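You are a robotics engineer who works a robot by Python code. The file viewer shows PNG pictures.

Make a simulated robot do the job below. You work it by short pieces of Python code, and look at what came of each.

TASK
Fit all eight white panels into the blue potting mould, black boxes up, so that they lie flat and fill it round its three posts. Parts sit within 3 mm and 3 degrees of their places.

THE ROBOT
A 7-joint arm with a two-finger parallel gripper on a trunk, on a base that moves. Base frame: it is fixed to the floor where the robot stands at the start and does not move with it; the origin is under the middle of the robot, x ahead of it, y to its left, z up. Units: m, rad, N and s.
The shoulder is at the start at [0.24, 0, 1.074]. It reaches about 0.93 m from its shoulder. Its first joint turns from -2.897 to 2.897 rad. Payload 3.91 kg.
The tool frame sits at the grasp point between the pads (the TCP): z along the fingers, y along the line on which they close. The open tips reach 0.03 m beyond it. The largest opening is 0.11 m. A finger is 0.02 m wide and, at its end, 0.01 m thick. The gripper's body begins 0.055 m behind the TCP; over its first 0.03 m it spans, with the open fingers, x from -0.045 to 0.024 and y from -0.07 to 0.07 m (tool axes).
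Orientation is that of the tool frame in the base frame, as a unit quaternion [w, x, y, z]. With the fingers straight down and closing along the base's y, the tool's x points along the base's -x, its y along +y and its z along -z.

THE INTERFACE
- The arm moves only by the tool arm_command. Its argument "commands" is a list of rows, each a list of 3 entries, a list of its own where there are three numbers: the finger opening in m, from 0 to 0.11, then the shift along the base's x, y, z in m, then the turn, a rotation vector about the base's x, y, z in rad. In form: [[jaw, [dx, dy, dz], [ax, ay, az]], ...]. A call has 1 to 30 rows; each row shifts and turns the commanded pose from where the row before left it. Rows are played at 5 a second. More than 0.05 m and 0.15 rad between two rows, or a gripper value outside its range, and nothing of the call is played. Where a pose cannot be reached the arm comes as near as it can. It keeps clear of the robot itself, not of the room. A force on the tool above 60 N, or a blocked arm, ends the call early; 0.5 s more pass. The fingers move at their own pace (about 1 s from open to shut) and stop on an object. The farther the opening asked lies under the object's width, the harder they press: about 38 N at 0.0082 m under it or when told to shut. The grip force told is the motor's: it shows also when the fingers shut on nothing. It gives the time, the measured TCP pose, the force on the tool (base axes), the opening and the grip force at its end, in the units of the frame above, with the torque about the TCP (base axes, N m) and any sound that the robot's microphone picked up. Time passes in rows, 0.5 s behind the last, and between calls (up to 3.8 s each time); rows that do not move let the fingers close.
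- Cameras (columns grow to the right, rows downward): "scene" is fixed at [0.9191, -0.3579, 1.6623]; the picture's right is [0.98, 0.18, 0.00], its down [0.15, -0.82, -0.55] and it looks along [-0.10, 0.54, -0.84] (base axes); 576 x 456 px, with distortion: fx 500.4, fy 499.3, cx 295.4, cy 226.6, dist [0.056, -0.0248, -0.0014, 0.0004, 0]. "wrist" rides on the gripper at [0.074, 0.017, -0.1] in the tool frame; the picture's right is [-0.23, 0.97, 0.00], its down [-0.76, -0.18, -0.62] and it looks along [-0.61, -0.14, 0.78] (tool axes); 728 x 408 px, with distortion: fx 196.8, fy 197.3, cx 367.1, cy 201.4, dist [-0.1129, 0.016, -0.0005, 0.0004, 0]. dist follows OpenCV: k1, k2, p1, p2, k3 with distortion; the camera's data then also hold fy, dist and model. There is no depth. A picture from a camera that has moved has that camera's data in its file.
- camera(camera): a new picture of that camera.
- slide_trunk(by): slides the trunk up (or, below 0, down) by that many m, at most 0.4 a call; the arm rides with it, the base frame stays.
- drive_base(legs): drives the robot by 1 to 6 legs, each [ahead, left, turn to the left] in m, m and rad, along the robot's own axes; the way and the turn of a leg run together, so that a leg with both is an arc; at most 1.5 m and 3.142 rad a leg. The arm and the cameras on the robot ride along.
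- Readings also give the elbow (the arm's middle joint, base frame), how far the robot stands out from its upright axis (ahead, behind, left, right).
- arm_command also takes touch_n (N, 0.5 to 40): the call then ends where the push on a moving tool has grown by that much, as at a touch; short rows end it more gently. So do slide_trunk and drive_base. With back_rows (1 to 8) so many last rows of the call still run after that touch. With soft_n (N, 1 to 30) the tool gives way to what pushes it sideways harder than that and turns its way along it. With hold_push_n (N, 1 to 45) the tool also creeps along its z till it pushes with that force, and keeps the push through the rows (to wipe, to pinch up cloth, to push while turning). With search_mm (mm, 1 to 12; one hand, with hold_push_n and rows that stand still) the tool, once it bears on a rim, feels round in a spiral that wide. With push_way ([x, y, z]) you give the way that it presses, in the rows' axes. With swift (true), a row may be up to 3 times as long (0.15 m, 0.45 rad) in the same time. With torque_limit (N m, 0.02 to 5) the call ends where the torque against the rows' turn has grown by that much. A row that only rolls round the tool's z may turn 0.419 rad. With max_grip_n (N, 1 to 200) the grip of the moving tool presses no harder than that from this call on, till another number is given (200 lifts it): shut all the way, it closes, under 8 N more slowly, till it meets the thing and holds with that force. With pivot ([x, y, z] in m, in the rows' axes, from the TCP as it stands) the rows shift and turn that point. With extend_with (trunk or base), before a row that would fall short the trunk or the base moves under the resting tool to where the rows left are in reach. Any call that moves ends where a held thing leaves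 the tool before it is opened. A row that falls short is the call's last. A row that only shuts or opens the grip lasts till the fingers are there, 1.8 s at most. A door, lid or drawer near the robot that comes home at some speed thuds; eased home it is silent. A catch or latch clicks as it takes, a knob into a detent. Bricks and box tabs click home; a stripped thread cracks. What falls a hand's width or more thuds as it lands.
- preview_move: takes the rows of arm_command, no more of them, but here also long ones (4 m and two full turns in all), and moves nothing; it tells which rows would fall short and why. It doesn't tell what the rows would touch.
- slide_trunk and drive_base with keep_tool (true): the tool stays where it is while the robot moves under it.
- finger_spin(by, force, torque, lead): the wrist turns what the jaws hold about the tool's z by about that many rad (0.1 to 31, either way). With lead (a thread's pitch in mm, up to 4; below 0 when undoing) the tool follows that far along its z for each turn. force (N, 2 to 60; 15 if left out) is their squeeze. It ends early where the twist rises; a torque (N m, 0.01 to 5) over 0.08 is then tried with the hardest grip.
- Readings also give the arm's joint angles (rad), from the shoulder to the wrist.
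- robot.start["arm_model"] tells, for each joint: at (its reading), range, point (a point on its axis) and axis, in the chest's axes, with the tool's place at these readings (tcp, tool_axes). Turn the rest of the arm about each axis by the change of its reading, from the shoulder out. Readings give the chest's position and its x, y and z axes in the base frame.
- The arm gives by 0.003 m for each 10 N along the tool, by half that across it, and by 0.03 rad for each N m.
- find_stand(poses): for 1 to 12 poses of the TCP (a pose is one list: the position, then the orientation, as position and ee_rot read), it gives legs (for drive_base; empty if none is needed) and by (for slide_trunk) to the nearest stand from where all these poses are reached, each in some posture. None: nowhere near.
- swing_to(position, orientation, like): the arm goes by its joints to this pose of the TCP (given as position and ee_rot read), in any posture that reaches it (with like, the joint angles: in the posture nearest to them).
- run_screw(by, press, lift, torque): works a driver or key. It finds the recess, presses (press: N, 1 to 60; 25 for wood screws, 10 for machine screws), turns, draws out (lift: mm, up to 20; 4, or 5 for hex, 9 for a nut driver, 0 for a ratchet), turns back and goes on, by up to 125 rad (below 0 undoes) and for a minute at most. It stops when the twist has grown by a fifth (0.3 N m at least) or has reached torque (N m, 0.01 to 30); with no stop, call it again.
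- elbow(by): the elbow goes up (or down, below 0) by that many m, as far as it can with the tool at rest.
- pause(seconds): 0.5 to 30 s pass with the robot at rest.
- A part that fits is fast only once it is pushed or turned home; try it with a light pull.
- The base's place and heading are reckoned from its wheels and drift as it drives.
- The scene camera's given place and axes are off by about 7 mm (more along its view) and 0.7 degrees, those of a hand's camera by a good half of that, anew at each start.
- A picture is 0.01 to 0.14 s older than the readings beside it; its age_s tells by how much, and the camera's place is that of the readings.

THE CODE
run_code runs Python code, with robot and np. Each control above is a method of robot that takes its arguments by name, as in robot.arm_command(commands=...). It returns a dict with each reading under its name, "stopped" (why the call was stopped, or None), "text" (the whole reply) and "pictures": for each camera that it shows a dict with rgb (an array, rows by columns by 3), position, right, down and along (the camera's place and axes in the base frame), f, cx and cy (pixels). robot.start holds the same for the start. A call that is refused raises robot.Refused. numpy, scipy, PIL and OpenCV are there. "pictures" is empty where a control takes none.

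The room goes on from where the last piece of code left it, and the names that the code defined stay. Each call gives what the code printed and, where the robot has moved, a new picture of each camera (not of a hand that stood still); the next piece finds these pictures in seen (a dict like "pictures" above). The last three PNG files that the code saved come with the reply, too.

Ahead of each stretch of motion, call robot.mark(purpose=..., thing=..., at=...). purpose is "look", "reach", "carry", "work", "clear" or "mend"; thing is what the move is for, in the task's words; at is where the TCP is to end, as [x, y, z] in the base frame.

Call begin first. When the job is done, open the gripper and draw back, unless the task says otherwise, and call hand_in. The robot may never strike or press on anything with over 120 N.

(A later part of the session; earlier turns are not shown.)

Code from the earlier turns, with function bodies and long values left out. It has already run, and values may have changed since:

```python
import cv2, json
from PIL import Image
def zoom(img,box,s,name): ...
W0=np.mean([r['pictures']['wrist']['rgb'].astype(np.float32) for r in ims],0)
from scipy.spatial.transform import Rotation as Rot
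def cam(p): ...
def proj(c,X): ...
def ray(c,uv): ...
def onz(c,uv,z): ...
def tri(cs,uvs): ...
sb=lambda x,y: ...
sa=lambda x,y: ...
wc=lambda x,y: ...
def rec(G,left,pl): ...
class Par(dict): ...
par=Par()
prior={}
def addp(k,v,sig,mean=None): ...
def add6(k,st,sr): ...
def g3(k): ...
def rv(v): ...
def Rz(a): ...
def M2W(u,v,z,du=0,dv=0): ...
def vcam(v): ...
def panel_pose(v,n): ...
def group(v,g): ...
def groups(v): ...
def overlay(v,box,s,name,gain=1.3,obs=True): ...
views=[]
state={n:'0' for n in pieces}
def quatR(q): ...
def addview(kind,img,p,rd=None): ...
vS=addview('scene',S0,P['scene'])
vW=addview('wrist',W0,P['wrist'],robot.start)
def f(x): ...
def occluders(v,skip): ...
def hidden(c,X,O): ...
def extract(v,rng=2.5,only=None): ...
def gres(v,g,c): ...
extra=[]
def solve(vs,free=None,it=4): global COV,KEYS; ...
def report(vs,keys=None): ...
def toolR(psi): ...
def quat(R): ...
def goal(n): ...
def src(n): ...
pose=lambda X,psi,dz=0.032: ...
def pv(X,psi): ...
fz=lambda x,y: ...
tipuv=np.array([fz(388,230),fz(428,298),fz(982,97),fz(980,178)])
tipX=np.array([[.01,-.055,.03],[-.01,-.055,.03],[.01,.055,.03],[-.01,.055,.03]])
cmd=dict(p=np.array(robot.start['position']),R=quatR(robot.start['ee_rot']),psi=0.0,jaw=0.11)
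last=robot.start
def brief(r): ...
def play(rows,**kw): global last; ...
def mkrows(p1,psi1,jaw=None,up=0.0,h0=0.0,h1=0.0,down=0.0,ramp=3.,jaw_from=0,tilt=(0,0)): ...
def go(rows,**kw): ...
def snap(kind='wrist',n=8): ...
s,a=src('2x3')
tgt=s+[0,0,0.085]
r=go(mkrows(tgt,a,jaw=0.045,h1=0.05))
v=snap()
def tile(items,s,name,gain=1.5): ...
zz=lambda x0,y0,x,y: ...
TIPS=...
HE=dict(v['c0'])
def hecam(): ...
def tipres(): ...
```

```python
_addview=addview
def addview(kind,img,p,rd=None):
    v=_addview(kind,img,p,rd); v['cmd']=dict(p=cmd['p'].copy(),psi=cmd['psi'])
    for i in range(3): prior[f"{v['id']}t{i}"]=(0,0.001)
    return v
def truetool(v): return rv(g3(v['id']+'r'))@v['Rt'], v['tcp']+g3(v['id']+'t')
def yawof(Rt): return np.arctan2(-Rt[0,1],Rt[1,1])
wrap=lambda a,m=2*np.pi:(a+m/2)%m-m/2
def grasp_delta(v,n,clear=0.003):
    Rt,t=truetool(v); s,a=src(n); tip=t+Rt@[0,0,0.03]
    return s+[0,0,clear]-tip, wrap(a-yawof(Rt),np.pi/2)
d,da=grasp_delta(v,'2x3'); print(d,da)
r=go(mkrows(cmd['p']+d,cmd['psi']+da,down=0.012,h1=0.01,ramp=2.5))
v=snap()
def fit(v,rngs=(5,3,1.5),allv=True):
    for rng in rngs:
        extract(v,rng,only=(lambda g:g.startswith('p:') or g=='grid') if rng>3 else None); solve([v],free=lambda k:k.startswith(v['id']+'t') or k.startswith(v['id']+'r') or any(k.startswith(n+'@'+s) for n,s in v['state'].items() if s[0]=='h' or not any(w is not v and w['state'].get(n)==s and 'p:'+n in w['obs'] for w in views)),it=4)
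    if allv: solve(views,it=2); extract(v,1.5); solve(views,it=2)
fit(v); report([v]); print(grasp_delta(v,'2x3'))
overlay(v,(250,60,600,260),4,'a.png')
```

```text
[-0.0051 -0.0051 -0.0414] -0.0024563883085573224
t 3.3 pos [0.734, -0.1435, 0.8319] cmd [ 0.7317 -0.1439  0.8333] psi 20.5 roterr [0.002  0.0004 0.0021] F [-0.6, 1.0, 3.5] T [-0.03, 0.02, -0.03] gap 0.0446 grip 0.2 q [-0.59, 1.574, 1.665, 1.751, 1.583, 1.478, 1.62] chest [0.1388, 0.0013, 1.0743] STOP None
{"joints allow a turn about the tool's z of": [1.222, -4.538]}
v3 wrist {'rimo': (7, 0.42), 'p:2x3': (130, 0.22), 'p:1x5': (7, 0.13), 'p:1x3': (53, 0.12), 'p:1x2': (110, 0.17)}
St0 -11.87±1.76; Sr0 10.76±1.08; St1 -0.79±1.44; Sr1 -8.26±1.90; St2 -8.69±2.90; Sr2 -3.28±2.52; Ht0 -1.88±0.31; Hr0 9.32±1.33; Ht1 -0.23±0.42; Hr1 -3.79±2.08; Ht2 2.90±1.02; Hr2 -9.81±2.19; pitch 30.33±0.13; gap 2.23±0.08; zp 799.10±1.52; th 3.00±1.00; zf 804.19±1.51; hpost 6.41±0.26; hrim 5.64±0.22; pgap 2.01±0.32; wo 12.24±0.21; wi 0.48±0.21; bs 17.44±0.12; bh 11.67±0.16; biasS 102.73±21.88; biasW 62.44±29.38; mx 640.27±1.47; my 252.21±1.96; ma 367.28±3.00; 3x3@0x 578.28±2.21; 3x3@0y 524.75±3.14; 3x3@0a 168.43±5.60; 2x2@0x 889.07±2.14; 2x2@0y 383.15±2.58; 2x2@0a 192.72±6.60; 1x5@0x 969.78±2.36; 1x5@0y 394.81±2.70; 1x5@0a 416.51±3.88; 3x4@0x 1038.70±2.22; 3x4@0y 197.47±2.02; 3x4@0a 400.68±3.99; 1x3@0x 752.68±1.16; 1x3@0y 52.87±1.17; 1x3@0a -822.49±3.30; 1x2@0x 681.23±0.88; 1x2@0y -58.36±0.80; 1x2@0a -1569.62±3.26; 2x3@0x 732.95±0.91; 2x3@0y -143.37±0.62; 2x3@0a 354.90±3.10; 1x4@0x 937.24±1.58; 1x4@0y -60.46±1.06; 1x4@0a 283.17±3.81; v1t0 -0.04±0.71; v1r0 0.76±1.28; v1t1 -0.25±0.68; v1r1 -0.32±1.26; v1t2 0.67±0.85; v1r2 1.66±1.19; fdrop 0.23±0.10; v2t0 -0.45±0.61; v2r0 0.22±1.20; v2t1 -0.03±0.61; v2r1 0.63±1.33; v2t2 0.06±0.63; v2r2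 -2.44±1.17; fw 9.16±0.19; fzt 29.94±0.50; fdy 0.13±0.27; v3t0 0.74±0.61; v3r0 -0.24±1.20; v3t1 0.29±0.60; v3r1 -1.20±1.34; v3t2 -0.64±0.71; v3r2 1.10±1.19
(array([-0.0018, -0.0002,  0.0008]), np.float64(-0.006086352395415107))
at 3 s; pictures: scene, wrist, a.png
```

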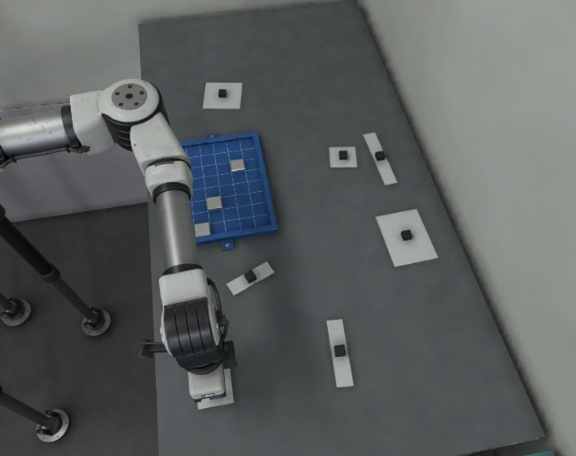

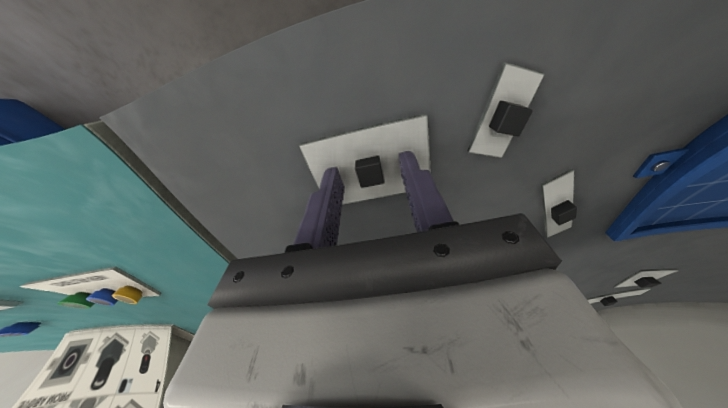

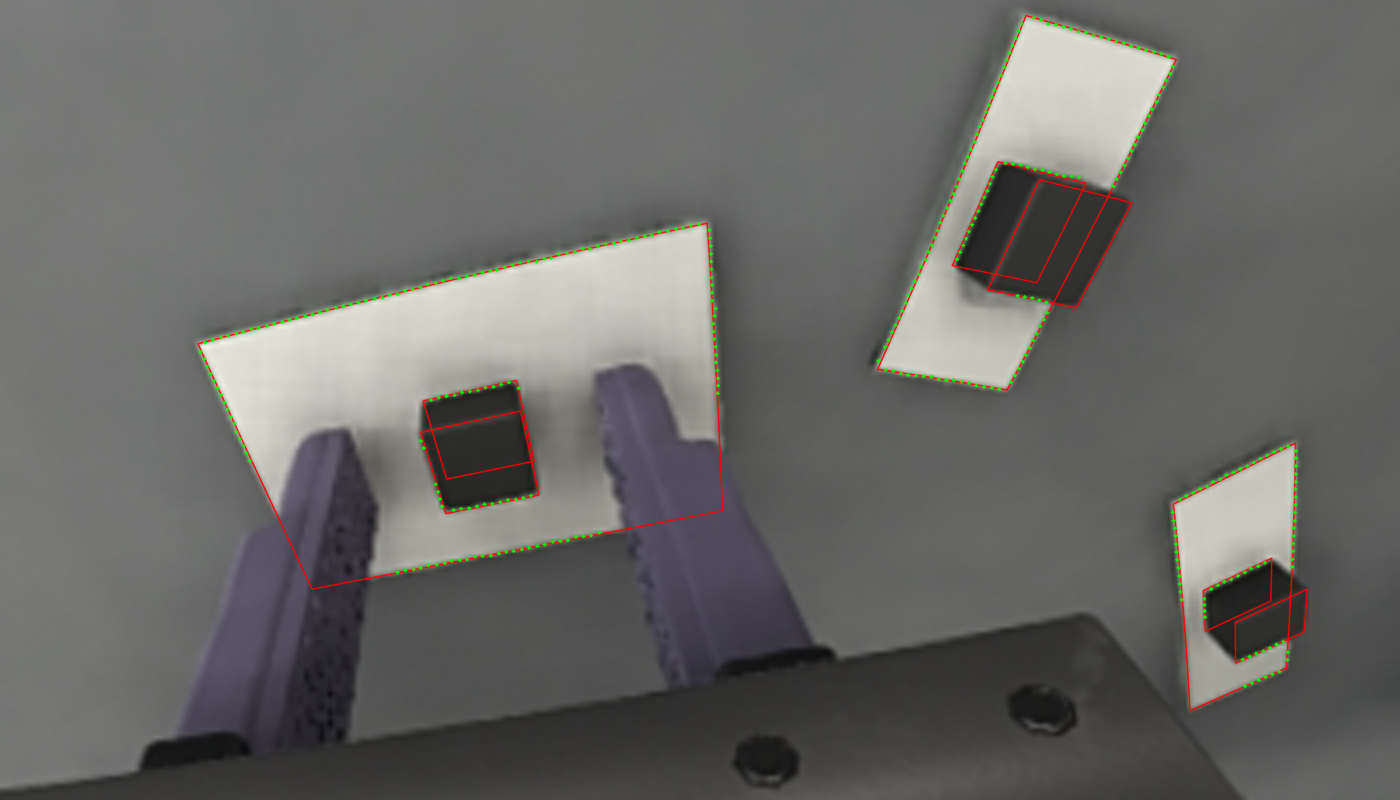

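```python
Z3=[0.,0.,0.]
r=play([[0.03,[-0.0016,-0.0002,0.001],[0,0,-0.003]],[0.0,Z3,Z3],[0.0,Z3,Z3],[0.0,Z3,Z3]],max_grip_n=20); print(r['text'])
def hold(n):
    state[n]='h'
    for k,x,sg in(('x',0,.004),('y',0,.0007),('z',0.033,.003),('a',0,.01),('rx',0,.01),('ry',0,.03)): addp(f'{n}@h{k}',x,sg)
hold('2x3'); v=snap(); fit(v); report([v],lambda k:'@h' in k or k.startswith(v['id']) or k[0]=='H')
overlay(v,(280,90,460,220),7,'a.png'); tile([(views[3]['img'],(455,50,555,170))],10,'b.png',1.3)
```

```text
t 5.4 pos [0.7324, -0.1437, 0.833] cmd [ 0.7301 -0.1441  0.8343] psi 20.33 roterr [ 0.      0.     -0.0031] F [-0.5, 0.5, 0.3] T [0.0, 0.01, 0.02] gap 0.0171 grip 17.2 q [-0.592, 1.576, 1.665, 1.759, 1.585, 1.478, 1.621] chest [0.1391, 0.0012, 1.0741] STOP None
{'mean force': [-0.07, -0.32, 0.16], "joints allow a turn about the tool's z of": [1.222, -4.538]}
clock: 5.4
position: [0.7324, -0.1437, 0.833]
ee_rot: [0.0, -0.175, 0.985, 0.0]
force: [-0.5, 0.5, 0.3]
mean force: [-0.07, -0.32, 0.16]
ft_torque: [0.0, 0.01, 0.02]
finger_gap: 0.0171
grasp_force: 17.2
joint angles: [-0.592, 1.576, 1.665, 1.759, 1.585, 1.478, 1.621]
elbow: [0.5582, 0.1703, 1.0725]
joints allow a turn about the tool's z of: [1.222, -4.538]
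trunk travel left (down, up): [-0.589, 0.094]
robot x, y, heading: [0.003, -0.0018, -0.003]
stands out: [0.779, 0.34, 0.34, 0.34]
chest position: [0.1391, 0.0012, 1.0741]
chest axes: [[1.0, 0.0, 0.0], [0.0, 1.0, 0.0], [0.0, 0.0, 1.0]]
v4 wrist {'rimo': (6, 0.32), 'p:2x3': (121, 0.21), 'p:1x5': (8, 0.12), 'p:1x3': (52, 0.11), 'p:1x2': (109, 0.17)}
Ht0 -1.93±0.30; Hr0 9.87±1.21; Ht1 -0.36±0.40; Hr1 -3.89±1.96; Ht2 3.20±0.96; Hr2 -9.55±2.10; 2x3@hx 0.73±0.56; 2x3@hy 1.33±0.18; 2x3@hz 32.19±1.04; 2x3@ha 0.64±3.48; 2x3@hrx 3.12±7.21; 2x3@hry 13.09±3.79; v4t0 0.62±0.52; v4r0 -0.65±1.24; v4t1 -0.89±0.52; v4r1 -1.75±1.45; v4t2 -0.97±0.59; v4r2 0.41±1.09
at 5 s; pictures: scene, wrist, a.png, b.png
```

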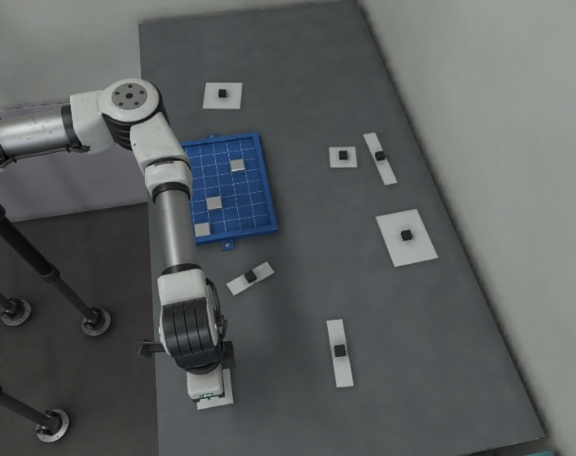

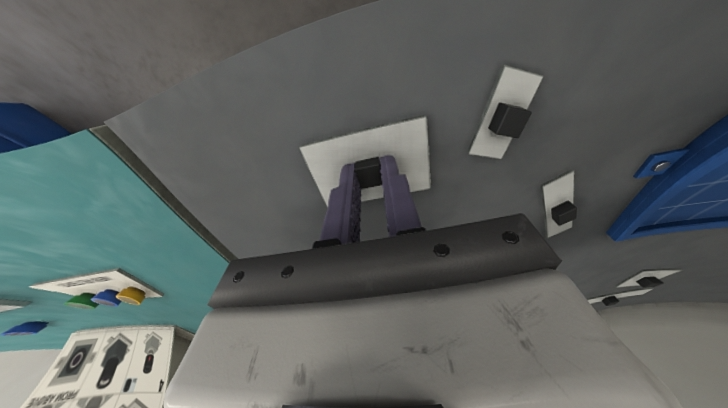

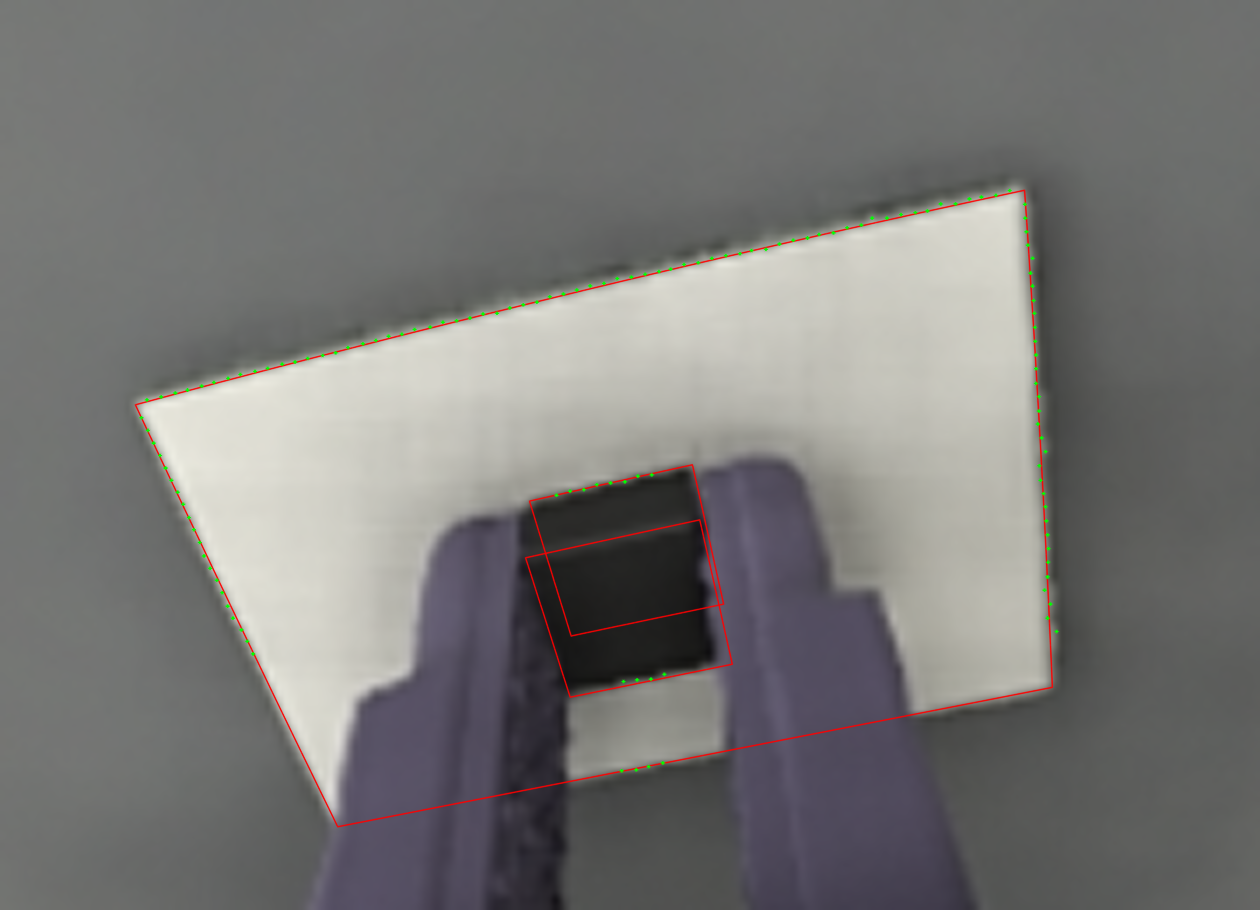

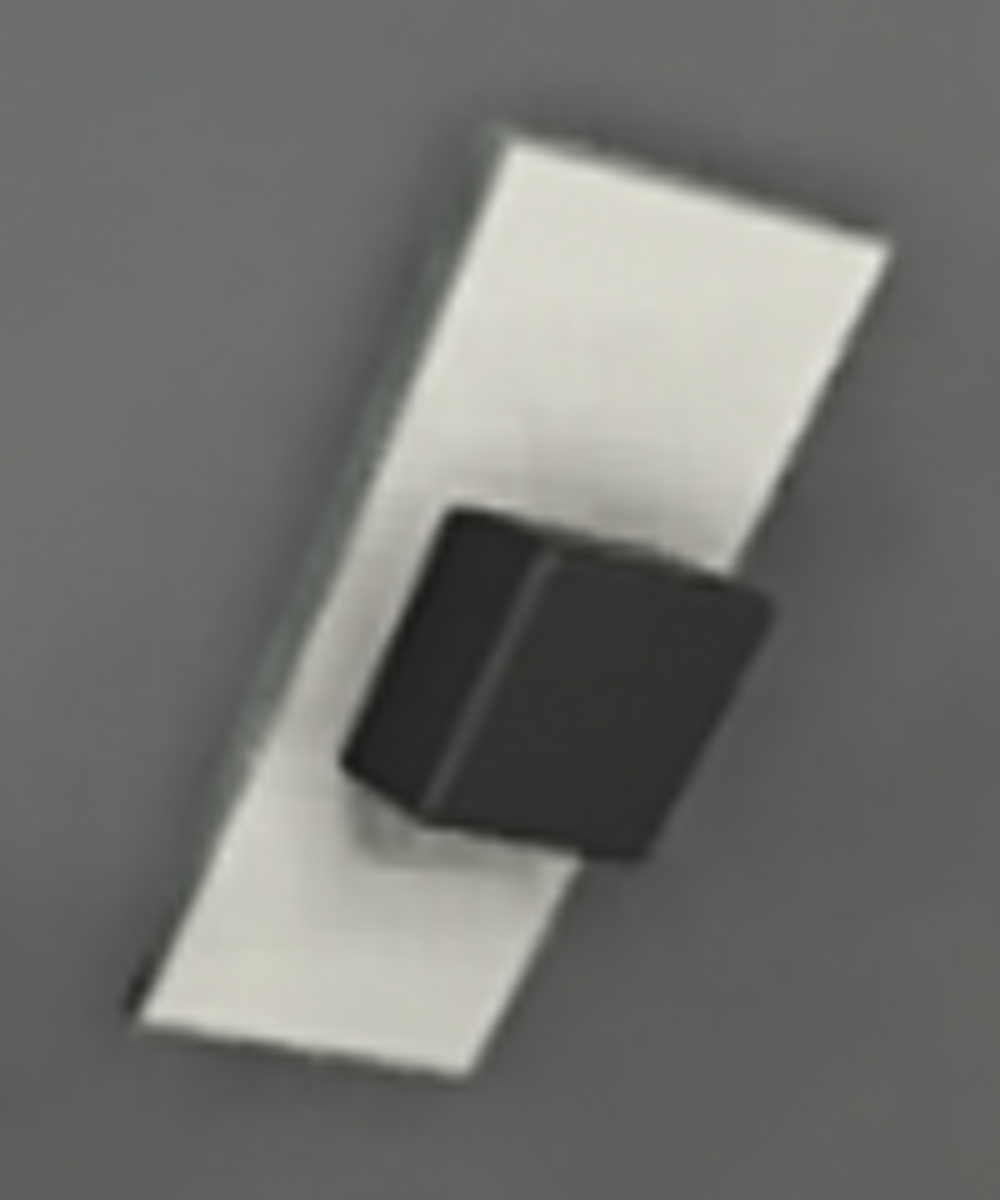

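```python
AM=robot.start['arm_model']
def fk(rd):
    q=np.array(rd['joint angles']); R=np.eye(3); t=np.zeros(3)
    for a0,p,ax,qq in zip(AM['at'],AM['point'],AM['axis'],q):
        ax=np.array(ax)/np.linalg.norm(ax); Rj=rv(ax*(qq-a0)); p=np.array(p); t=t+R@(p-Rj@p); R=R@Rj
    C=np.array(rd['chest axes']).T
    return np.array(rd['chest position'])+C@(R@AM['tcp']+t), C@R@np.array(AM['tool_axes']).T
for w in views[1:]:
    print(w['id'],w['Rt'].T@(w['c0']['t']-w['tcp']),Rot.from_matrix(HE['R'].T@w['c0']['R']@w['Rt']).as_rotvec(),'fk',fk(w['rd'])[0]-w['tcp'],Rot.from_matrix(fk(w['rd'])[1]@w['Rt'].T).as_rotvec())
w=views[3]; c=vcam(w); R,o=panel_pose(w,'1x2')
for th in(0,.002,.003,.004,.005):
    print(th,((proj(c,group(w,'p:1x2')[:,0]-[0,0,th])-[455,50]+.5)*10).round(0).tolist())
im=views[3]['img']; tile([((im-45)*3,(455,50,555,170))],10,'b.png',1.0)
```

```text
v1 [ 0.0728  0.0175 -0.099 ] [-0.0004 -0.0004 -0.0035] fk [ 0.0004  0.0008 -0.0007] [-0.0018 -0.001  -0.0017]
v2 [ 0.074   0.0164 -0.1   ] [ 0.  0. -0.] fk [-0.0014  0.0011  0.0005] [ 0.0004 -0.0002 -0.0004]
v3 [ 0.0748  0.0168 -0.1009] [ 0.0008 -0.002  -0.0038] fk [-0.0018  0.001   0.0014] [-0.0024  0.001   0.0004]
v4 [ 0.0748  0.018  -0.1009] [ 0.0007 -0.0018 -0.0017] fk [-0.0016  0.0011  0.0006] [ 0.0012 -0.0012  0.0015]
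0 [[891.0, 249.0], [516.0, 139.0], [145.0, 1023.0], [468.0, 1075.0]]
0.002 [[869.0, 245.0], [497.0, 136.0], [134.0, 1011.0], [454.0, 1063.0]]
0.003 [[858.0, 243.0], [487.0, 135.0], [128.0, 1006.0], [447.0, 1057.0]]
0.004 [[847.0, 241.0], [478.0, 134.0], [123.0, 1000.0], [441.0, 1051.0]]
0.005 [[836.0, 239.0], [469.0, 133.0], [117.0, 994.0], [434.0, 1046.0]]
at 5 s; pictures: b.png
```

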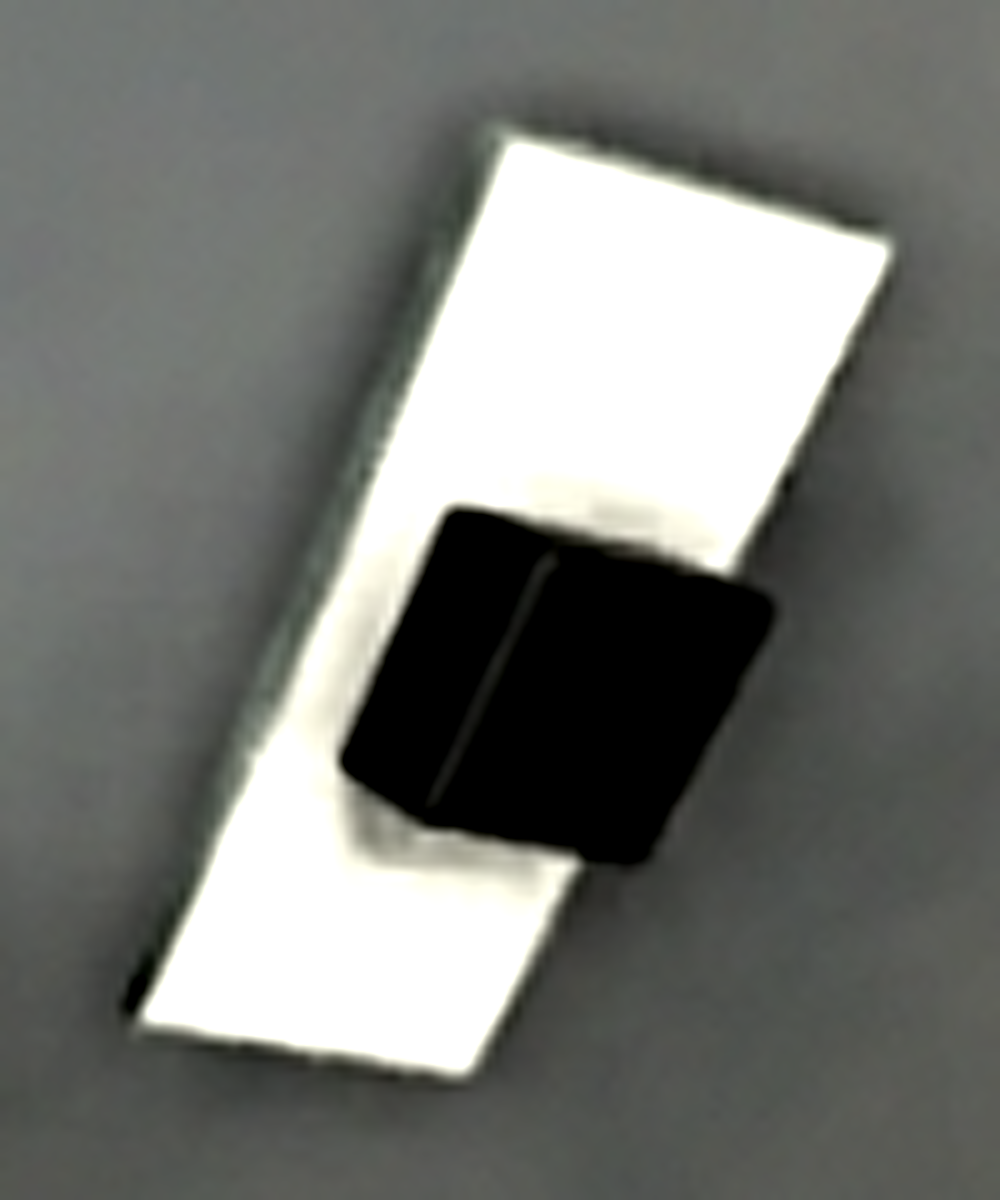

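```python
HE['t']=np.array([0.0741,0.0172,-0.1002]); HE['R']=HE['R']@rv([0.0003,-0.001,-0.0022])
def normview(w):
    if w['kind']!='wrist': return
    Rc=w['c0']['R'].T@HE['R']; Rm=rv(0.5*Rot.from_matrix(Rc@w['Rt'].T).as_rotvec())@w['Rt']
    w['camtcp']=w['c0']['t']-Rc@HE['t']; w['camR']=Rc
    w['tcp']=(w['tcp']+w['camtcp'])/2; w['Rt']=Rm
    w['c0']=dict(w['c0'],R=HE['R']@Rm.T,t=w['tcp']+Rm@HE['t'])
    for i in range(3): prior[f"{w['id']}t{i}"]=(0,0.0007); prior[f"{w['id']}r{i}"]=(0,0.002)
for w in views: normview(w)
_addview2=addview
def addview(kind,img,p,rd=None):
    v=_addview2(kind,img,p,rd); normview(v); return v
addp('th',0.004,0.0005)
solve(views,it=8)
for w in views: extract(w,1.5)
solve(views); report(views[-1:],lambda k:'@0' not in k)
def place_delta(v,n,above):
    R,o=panel_pose(v,n); g,b=goal(n)
    return g+[0,0,above]-o, wrap(b-np.arctan2(R[1,0]-R[0,1],R[0,0]+R[1,1]),np.pi/2), R[:,2]
def carry_target(v,n,psi,above):
    Rt,t=truetool(v); R,o=panel_pose(v,n); g,b=goal(n); dpsi=psi-cmd['psi']
    dpsi+=wrap(b-np.arctan2(R[1,0]-R[0,1],R[0,0]+R[1,1])-dpsi,np.pi/2)
    return cmd['p']+(g+[0,0,above]-Rz(dpsi)@(o-t))-t, cmd['psi']+dpsi
tg,psi=carry_target(v,'2x3',par['ma']+np.pi/2,0.018); print(tg,np.degrees(psi))
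robot.mark(purpose='carry',thing='white panel (2 x 3 cells) into the blue potting mould',at=list(map(float,tg-[0,0,0.018])))
r=go(mkrows(tg,psi,up=0.015,h0=0.07,h1=0.06))
v=snap(); fit(v); report([v],lambda k:'@0' not in k and (k[0]!='v' or k.startswith(v['id']))); print(place_delta(v,'2x3',0))
overlay(v,(130,0,630,270),3,'a.png')
```

```text
v4 wrist {'rimo': (6, 0.3), 'p:2x3': (119, 0.19), 'p:1x5': (8, 0.12), 'p:1x3': (52, 0.11), 'p:1x2': (109, 0.17)}
St0 -11.59±1.44; Sr0 10.32±1.06; St1 -1.45±1.23; Sr1 -8.18±1.77; St2 -7.77±2.27; Sr2 -2.39±2.28; Ht0 -2.53±0.29; Hr0 10.12±1.20; Ht1 -0.06±0.40; Hr1 -4.21±1.87; Ht2 3.14±0.95; Hr2 -8.78±2.01; pitch 30.38±0.09; gap 2.27±0.08; zp 799.21±1.15; th 4.00±0.50; zf 804.25±1.15; hpost 6.42±0.26; hrim 5.82±0.21; pgap 2.02±0.32; wo 12.18±0.20; wi 0.38±0.20; bs 17.47±0.10; bh 11.63±0.13; biasS 104.84±20.74; biasW 59.28±27.45; mx 640.01±1.24; my 252.53±1.38; ma 368.29±2.72; v1t0 0.48±0.49; v1r0 1.11±1.20; v1t1 0.10±0.49; v1r1 -0.11±1.16; v1t2 0.55±0.61; v1r2 0.88±1.05; fdrop 0.30±0.09; v2t0 -0.52±0.38; v2r0 0.55±1.08; v2t1 0.09±0.37; v2r1 0.88±1.25; v2t2 0.30±0.38; v2r2 -1.54±1.03; fw 9.15±0.19; fzt 29.95±0.49; fdy 0.15±0.26; v3t0 0.12±0.37; v3r0 -0.11±1.08; v3t1 0.34±0.37; v3r1 -0.24±1.25; v3t2 -0.07±0.42; v3r2 0.11±1.05; 2x3@hx -0.27±0.53; 2x3@hy -0.14±0.18; 2x3@hz 32.78±1.00; 2x3@ha 0.44±3.45; 2x3@hrx 5.40±7.35; 2x3@hry 11.12±3.63; v4t0 0.05±0.37; v4r0 -0.72±1.24; v4t1 -0.52±0.37; v4r1 -1.52±1.44; v4t2 -0.75±0.43; v4r2 0.61±1.09
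[0.6523 0.2575 0.8607] 111.20457897733274
t 8.8 pos [0.6537, 0.2589, 0.8584] cmd [0.6523 0.2575 0.8607] psi 111.2 roterr [-0.0033  0.0023  0.0025] F [-0.6, 0.0, 0.0] T [-0.04, 0.01, 0.01] gap 0.0171 grip 17.1 q [-1.482, 1.634, 1.642, 1.855, 1.529, 1.485, 0.829] chest [0.1392, 0.0012, 1.0745] STOP None
{"joints allow a turn about the tool's z of": [2.094, -3.84]}
v5 wrist {'grid': (733, 0.13), 'posts': (40, 0.21), 'rimo': (225, 0.1), 'rimi': (217, 0.18), 'p:2x3': (111, 0.28), 'p:1x5': (71, 0.07), 'p:2x2': (67, 0.14)}
St0 -11.26±1.32; Sr0 10.82±1.02; St1 0.35±1.01; Sr1 -5.15±1.28; St2 -10.13±1.60; Sr2 0.68±1.53; Ht0 -2.74±0.22; Hr0 11.13±1.04; Ht1 -0.22±0.39; Hr1 -5.79±1.36; Ht2 2.94±0.87; Hr2 -5.66±1.48; pitch 30.28±0.06; gap 2.29±0.07; zp 799.80±1.06; th 4.00±0.50; zf 804.61±1.06; hpost 6.90±0.22; hrim 5.93±0.20; pgap 2.94±0.15; wo 12.11±0.15; wi -0.04±0.14; bs 17.38±0.09; bh 11.63±0.13; biasS 114.96±19.69; biasW 72.38±26.91; mx 638.01±0.60; my 250.57±0.78; ma 373.07±1.79; fdrop 0.23±0.08; fw 9.23±0.18; fzt 29.96±0.49; fdy 0.18±0.24; 2x3@hx 0.13±0.49; 2x3@hy -0.06±0.17; 2x3@hz 32.02±0.95; 2x3@ha 3.22±2.70; 2x3@hrx 6.17±6.35; 2x3@hry 14.10±3.28; v5t0 0.59±0.62; v5r0 1.55±1.09; v5t1 0.52±0.61; v5r1 -1.07±1.00; v5t2 0.63±0.34; v5r2 -0.03±0.99
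(array([-0.0024, -0.0028, -0.0185]), np.float64(-0.0021895453503120166), array([-0.0082,  0.0113,  0.9999]))
at 9 s; pictures: scene, wrist, a.png
```

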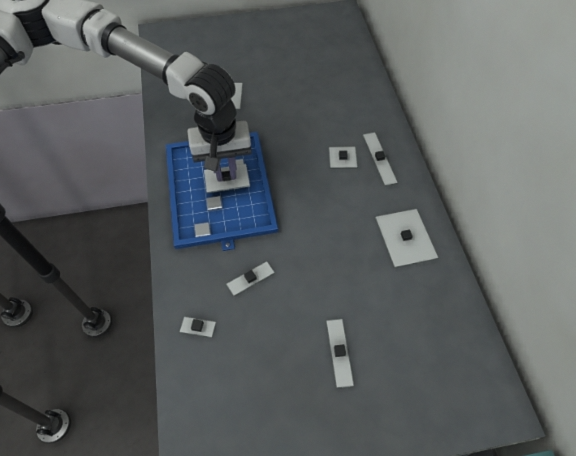

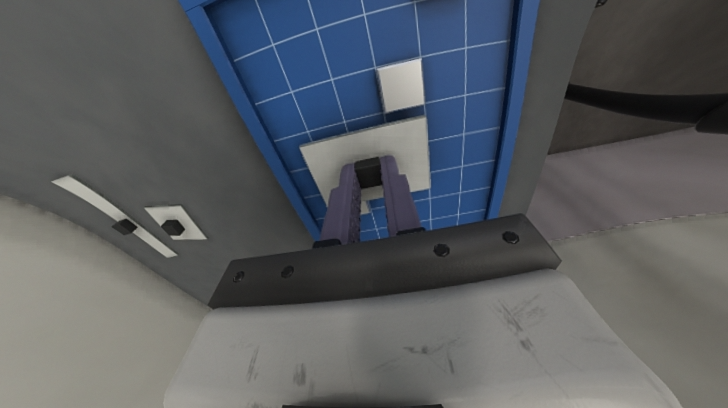

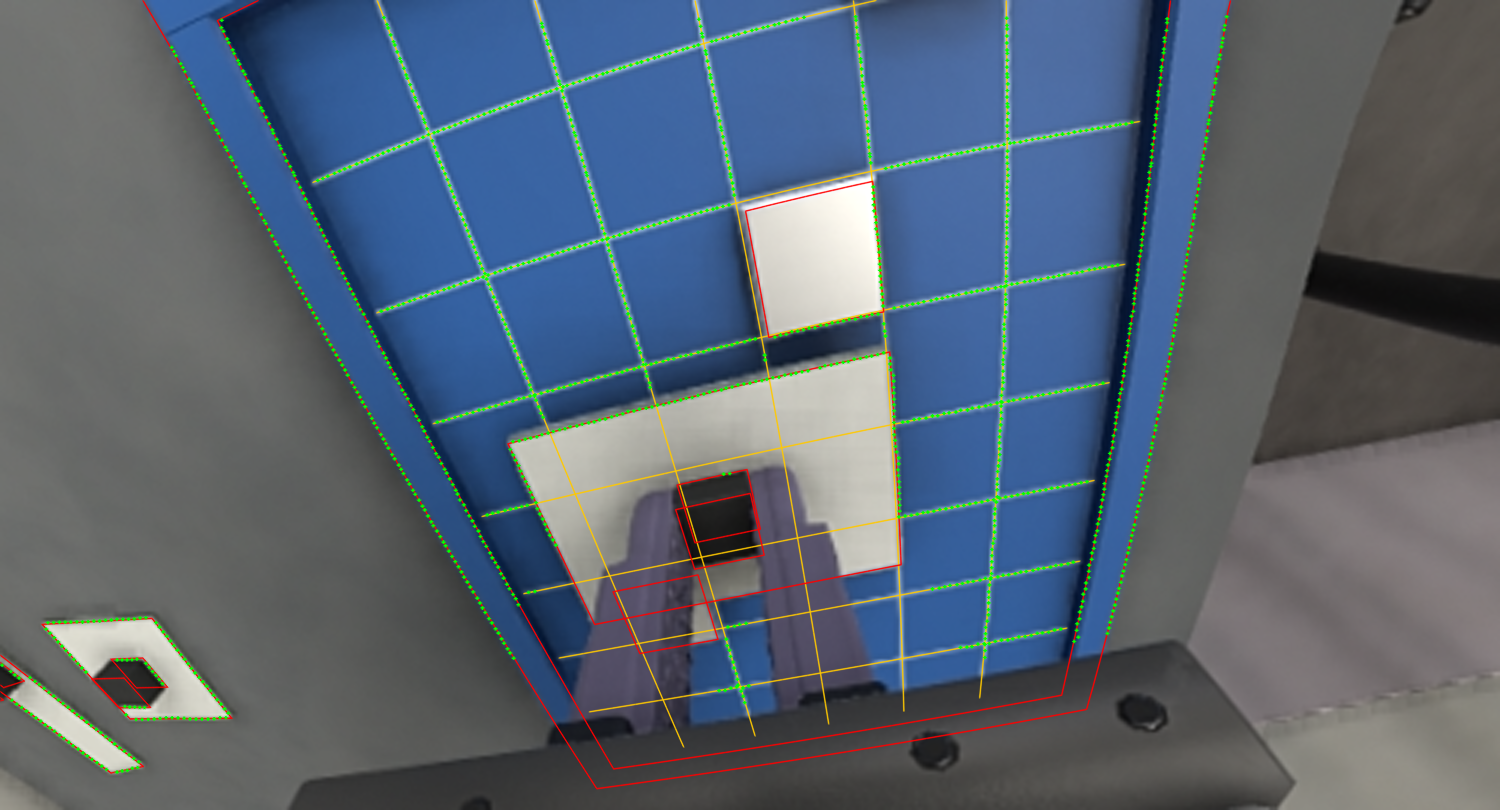

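```python
prior['2x3@hrx']=(0,0.002); prior['2x3@hry']=(0,0.002)
solve(views); report(views[-2:],lambda k:'@0' not in k and (k[0]!='v' or k.startswith(v['id']))); print(place_delta(v,'2x3',0))
def edgeres(v,g):
    r=gres(v,g,vcam(v)); o=v['obs'][g]; return {int(k):(int((o['k']==k).sum()),round(float(r[o['k']==k].mean()),2),bool(o['facing'][o['k']==k][0])) for k in np.unique(o['k'])}
for w in views[2:]: print(w['id'],{g:edgeres(w,g) for g in w['obs'] if g in('p:2x3','p:1x2','posts','rimi','rimo')})
tile([(v['img'],(290,50,450,220))],8,'a.png',1.2)
```

```text
v4 wrist {'rimo': (6, 0.3), 'p:2x3': (119, 0.23), 'p:1x5': (8, 0.12), 'p:1x3': (52, 0.11), 'p:1x2': (109, 0.16)}
v5 wrist {'grid': (733, 0.13), 'posts': (40, 0.21), 'rimo': (225, 0.1), 'rimi': (217, 0.18), 'p:2x3': (111, 0.3), 'p:1x5': (71, 0.07), 'p:2x2': (67, 0.14)}
St0 -11.34±1.32; Sr0 10.76±1.02; St1 0.26±1.01; Sr1 -5.24±1.28; St2 -10.16±1.60; Sr2 0.67±1.53; Ht0 -2.75±0.22; Hr0 11.86±1.01; Ht1 -0.33±0.39; Hr1 -5.87±1.36; Ht2 2.93±0.87; Hr2 -5.79±1.48; pitch 30.28±0.06; gap 2.31±0.07; zp 799.80±1.06; th 4.00±0.50; zf 804.58±1.06; hpost 6.89±0.22; hrim 5.96±0.19; pgap 2.95±0.15; wo 12.09±0.15; wi -0.06±0.14; bs 17.39±0.09; bh 11.63±0.13; biasS 117.52±19.68; biasW 75.30±26.90; mx 638.01±0.60; my 250.58±0.78; ma 373.04±1.79; fdrop 0.22±0.08; fw 9.23±0.18; fzt 29.96±0.49; fdy 0.18±0.24; 2x3@hx 0.10±0.49; 2x3@hy -0.13±0.16; 2x3@hz 31.89±0.95; 2x3@ha 4.70±2.18; 2x3@hrx 0.74±1.94; 2x3@hry 2.86±1.76; v5t0 0.60±0.62; v5r0 0.96±1.07; v5t1 0.53±0.61; v5r1 -1.31±1.00; v5t2 0.63±0.34; v5r2 -0.02±0.99
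(array([-0.0024, -0.0029, -0.0187]), np.float64(-0.003700460192254562), array([0.0007, 0.0034, 1.    ]))
v2 {'rimo': {1: (22, -0.02, False)}, 'rimi': {1: (16, 0.15, False)}, 'p:2x3': {0: (24, -0.06, False), 1: (27, 0.03, False), 2: (25, -0.15, False), 3: (53, 0.02, True)}, 'p:1x2': {0: (16, 0.06, False), 1: (39, -0.07, True), 2: (14, 0.02, False), 3: (24, 0.0, False)}}
v3 {'rimo': {1: (7, -0.29, False)}, 'p:2x3': {0: (15, -0.15, False), 1: (27, 0.14, False), 2: (21, -0.18, False), 3: (65, 0.09, True)}, 'p:1x2': {0: (19, 0.09, False), 1: (46, 0.01, True), 2: (16, 0.07, False), 3: (29, 0.05, False)}}
v4 {'rimo': {1: (6, -0.29, False)}, 'p:2x3': {0: (20, -0.01, False), 1: (5, 0.4, False), 2: (29, 0.1, False), 3: (65, -0.11, True)}, 'p:1x2': {0: (19, 0.03, False), 1: (47, -0.02, True), 2: (16, -0.04, False), 3: (27, 0.02, False)}}
v5 {'posts': {6: (19, -0.07, False), 7: (21, 0.18, False)}, 'rimo': {1: (119, 0.01, False), 3: (106, -0.04, False)}, 'rimi': {0: (1, 0.55, False), 1: (110, -0.06, False), 3: (106, 0.07, False)}, 'p:2x3': {0: (19, -0.12, False), 2: (28, -0.25, False), 3: (64, 0.24, True)}}
at 9 s; pictures: a.png
```

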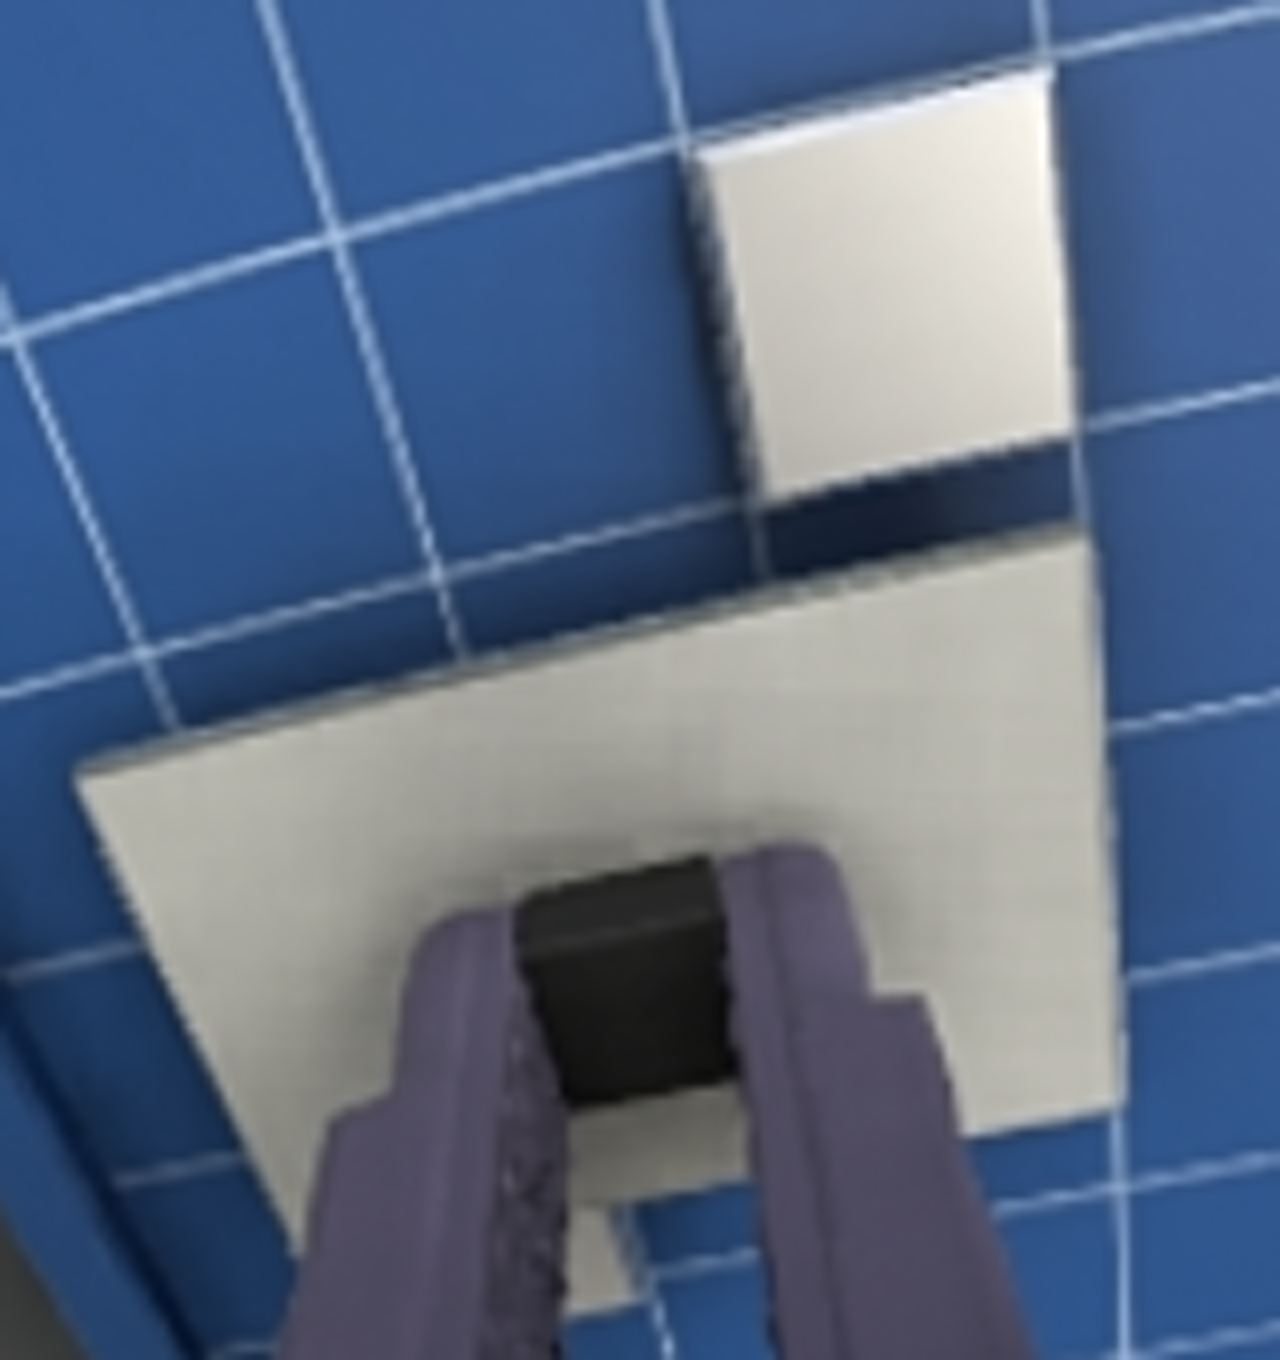

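```python
def track(ws):
    for w in ws:
        if 'cmd' in w and w['kind']=='wrist':
            Rt,t=truetool(w); print(w['id'],'tip-cmd',((t+Rt@[0,0,.032]+[0,0,.032]-w['cmd']['p'])*1000).round(2),'rot',(Rot.from_matrix(Rt@toolR(w['cmd']['psi']).T).as_rotvec()*1000).round(1))
views[2]['cmd']=dict(p=np.array([0.7367,-0.1388,0.8747]),psi=np.radians(20.64))
def lower_rows(d,da,tail=0.010):
    j=cmd['jaw']; z1=d[2]+tail
    return [[j,[float(d[0]*f),float(d[1]*f),float(z1*g)],[0,0,float(da*f)]] for f,g in((.55,.25),(.45,.35),(0,.4))]+[[j,[0,0,-tail*g],Z3] for g in(.35,.3,.22,.13)]
d,da,_=place_delta(v,'2x3',0.0003)
r=play(lower_rows(d,da),touch_n=5)
v=snap(); fit(v); report([v],lambda k:'@h' in k); print(place_delta(v,'2x3',0)); track(views)
overlay(v,(280,40,460,220),6,'a.png')
```

```text
t 10.5 pos [0.6511, 0.2554, 0.8412] cmd [0.6498 0.2547 0.8424] psi 110.99 roterr [-0.0033  0.0023  0.0062] F [-0.2, 1.1, 0.4] T [-0.05, 0.01, 0.01] gap 0.0171 grip 17.4 q [-1.482, 1.613, 1.674, 1.864, 1.559, 1.463, 0.82] chest [0.1391, 0.0012, 1.0745] STOP None
{"joints allow a turn about the tool's z of": [2.094, -3.84]}
v6 wrist {'grid': (714, 0.11), 'posts': (23, 0.27), 'rimo': (221, 0.11), 'rimi': (226, 0.15), 'p:2x3': (113, 0.51), 'p:1x5': (59, 0.08), 'p:2x2': (69, 0.09)}
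2x3@hx 0.34±0.48; 2x3@hy 0.06±0.16; 2x3@hz 31.34±0.94; 2x3@ha 5.59±1.98; 2x3@hrx 0.92±1.94; 2x3@hry 2.47±1.81
(array([-0.0002, -0.0002, -0.0012]), np.float64(-0.0034237245863142363), array([0.0007, 0.0034, 1.    ]))
v2 tip-cmd [ 1.25  0.26 -1.75] rot [ 1.9  3.5 -0.2]
v3 tip-cmd [ 1.76  0.3  -1.07] rot [1.8 1.9 2. ]
v4 tip-cmd [ 1.55 -0.02 -1.58] rot [-1.2 -0.5 -1.8]
v5 tip-cmd [ 1.53  1.17 -1.59] rot [-0.9  2.5  2. ]
v6 tip-cmd [ 1.86  1.6  -1.1 ] rot [-1.4  2.4  5.7]
at 11 s; pictures: scene, wrist, a.png
```

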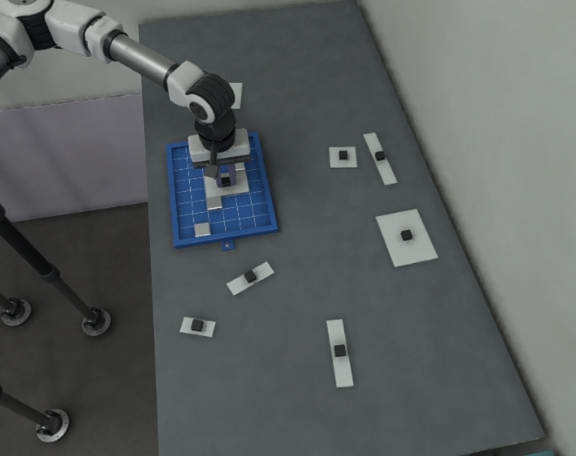

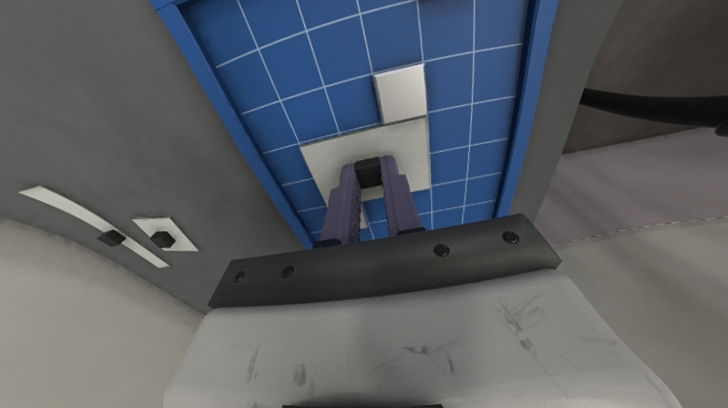

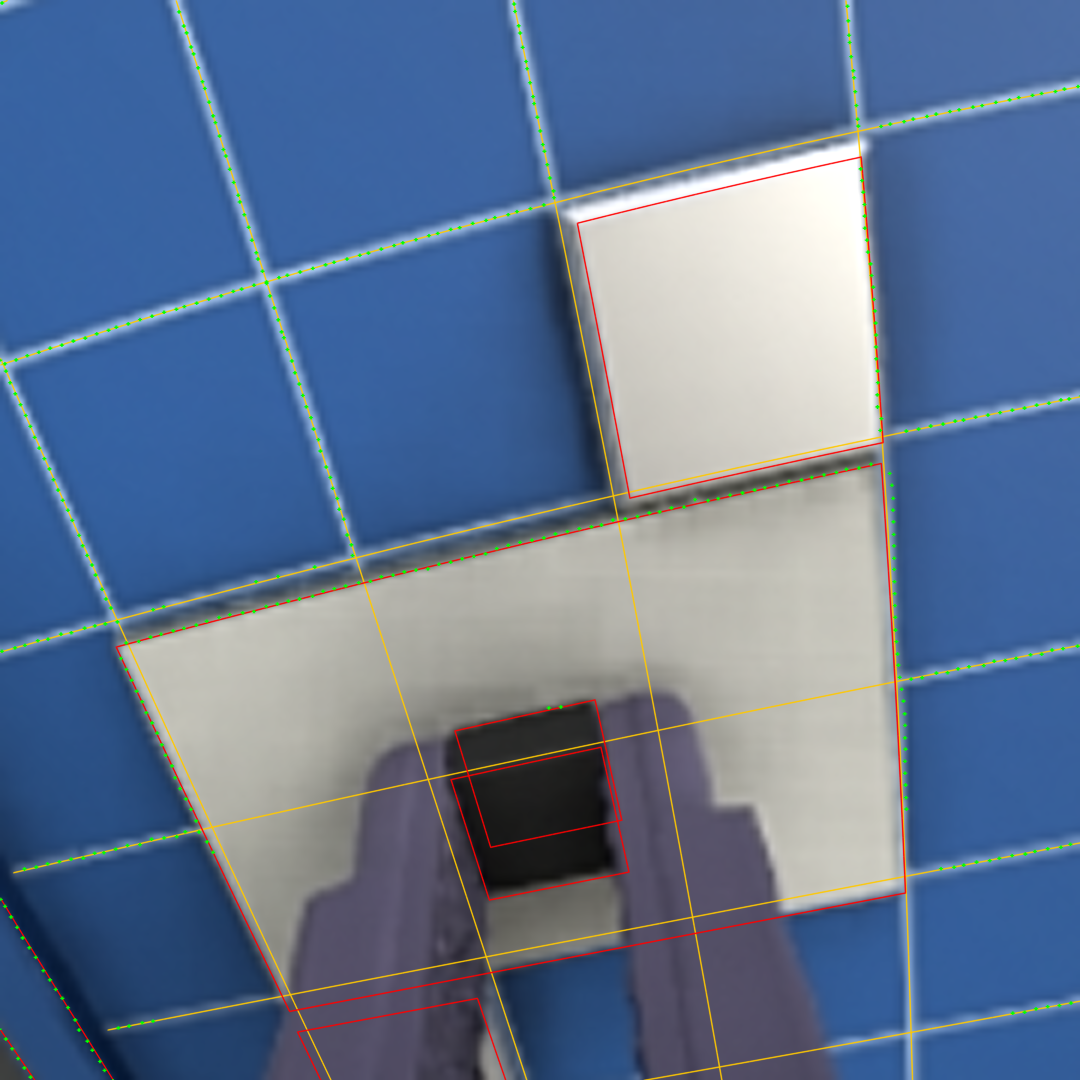

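```python
_extract=extract
def extract(v,rng=2.5,only=None):
    _extract(v,rng,only); c=vcam(v)
    for g in list(v['obs']):
        if (g.startswith('p:') and v['state'][g[2:]][0]!='0') or g=='posts':
            o=v['obs'][g]; cells=[]
            for t in(-1.0,3.0):
                X=onz(c,o['uv']+t*o['n'],par['zf']); cells.append(np.floor(((X-[par['mx'],par['my'],0])@Rz(par['ma']))[:,:2]/par['pitch']))
            X=onz(c,o['uv']-2.2*o['n'],par['zf']); c2=np.floor(((X-[par['mx'],par['my'],0])@Rz(par['ma']))[:,:2]/par['pitch'])
            inside=(np.abs(cells[0][:,0]+.5)<3)&(np.abs(cells[0][:,1]+.5)<4)
            ok=~inside|((cells[0]==cells[1]).all(1)&(c2==cells[1]).all(1))
            if v['kind']=='scene': ok[:]=True
            o['w']=o['w']*np.where(ok,1,0.25)
def ontable(v,n):
    def f():
        R,o=panel_pose(v,n); return np.array([(o[2]-par['zp'])/0.0001,R[0,2]/0.001,R[1,2]/0.001])
    extra.append(f)
ontable(views[4],'2x3'); prior['2x3@hrx']=(0,0.01); prior['2x3@hry']=(0,0.01)
for w in views: extract(w,1.5)
solve(views); report([v],lambda k:'@0' not in k and k[0]!='v'); d,da,_=place_delta(v,'2x3',0); print(d,da)
r=play([[0.,[float(d[0]),float(d[1]),float(d[2])-0.0003],[0,0,float(da)]],[0.,Z3,Z3],[0.,Z3,Z3]],touch_n=4)
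```

```text
v6 wrist {'grid': (714, 0.11), 'posts': (23, 0.68), 'rimo': (221, 0.12), 'rimi': (226, 0.16), 'p:2x3': (111, 0.82), 'p:1x5': (59, 0.08), 'p:2x2': (69, 0.09)}
St0 -11.62±1.28; Sr0 10.72±1.02; St1 0.45±0.98; Sr1 -4.82±1.18; St2 -10.41±1.48; Sr2 1.48±1.41; Ht0 -2.86±0.20; Hr0 11.30±0.92; Ht1 -0.24±0.38; Hr1 -6.67±1.24; Ht2 2.80±0.86; Hr2 -5.19±1.37; pitch 30.26±0.06; gap 2.32±0.07; zp 800.19±1.03; th 4.00±0.50; zf 804.99±1.03; hpost 6.55±0.25; hrim 5.90±0.19; pgap 2.41±0.26; wo 12.08±0.15; wi -0.09±0.13; bs 17.34±0.08; bh 11.62±0.12; biasS 113.95±19.67; biasW 69.00±26.87; mx 637.44±0.46; my 250.11±0.66; ma 374.25±1.64; fdrop 0.22±0.08; fw 9.25±0.18; fzt 29.96±0.49; fdy 0.21±0.24; 2x3@hx 0.12±0.48; 2x3@hy -0.20±0.16; 2x3@hz 31.94±0.94; 2x3@ha 5.54±1.95; 2x3@hrx 1.35±1.45; 2x3@hry 0.62±1.41
[-0.0004 -0.0006 -0.0005] -0.0034129896667787207
t 11.3 pos [0.6507, 0.2543, 0.8418] cmd [0.6494 0.2541 0.8416] psi 110.8 roterr [ 0.     0.    -0.002] F [0.1, -0.6, 2.0] T [0.02, -0.02, 0.0] gap 0.0171 grip 17.5 q [-1.484, 1.613, 1.674, 1.869, 1.56, 1.461, 0.826] chest [0.139, 0.0012, 1.0745] STOP None
{'mean force': [0.16, -0.35, 1.83], "joints allow a turn about the tool's z of": [2.094, -3.84]}
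at 11 s; pictures: scene, wrist
```

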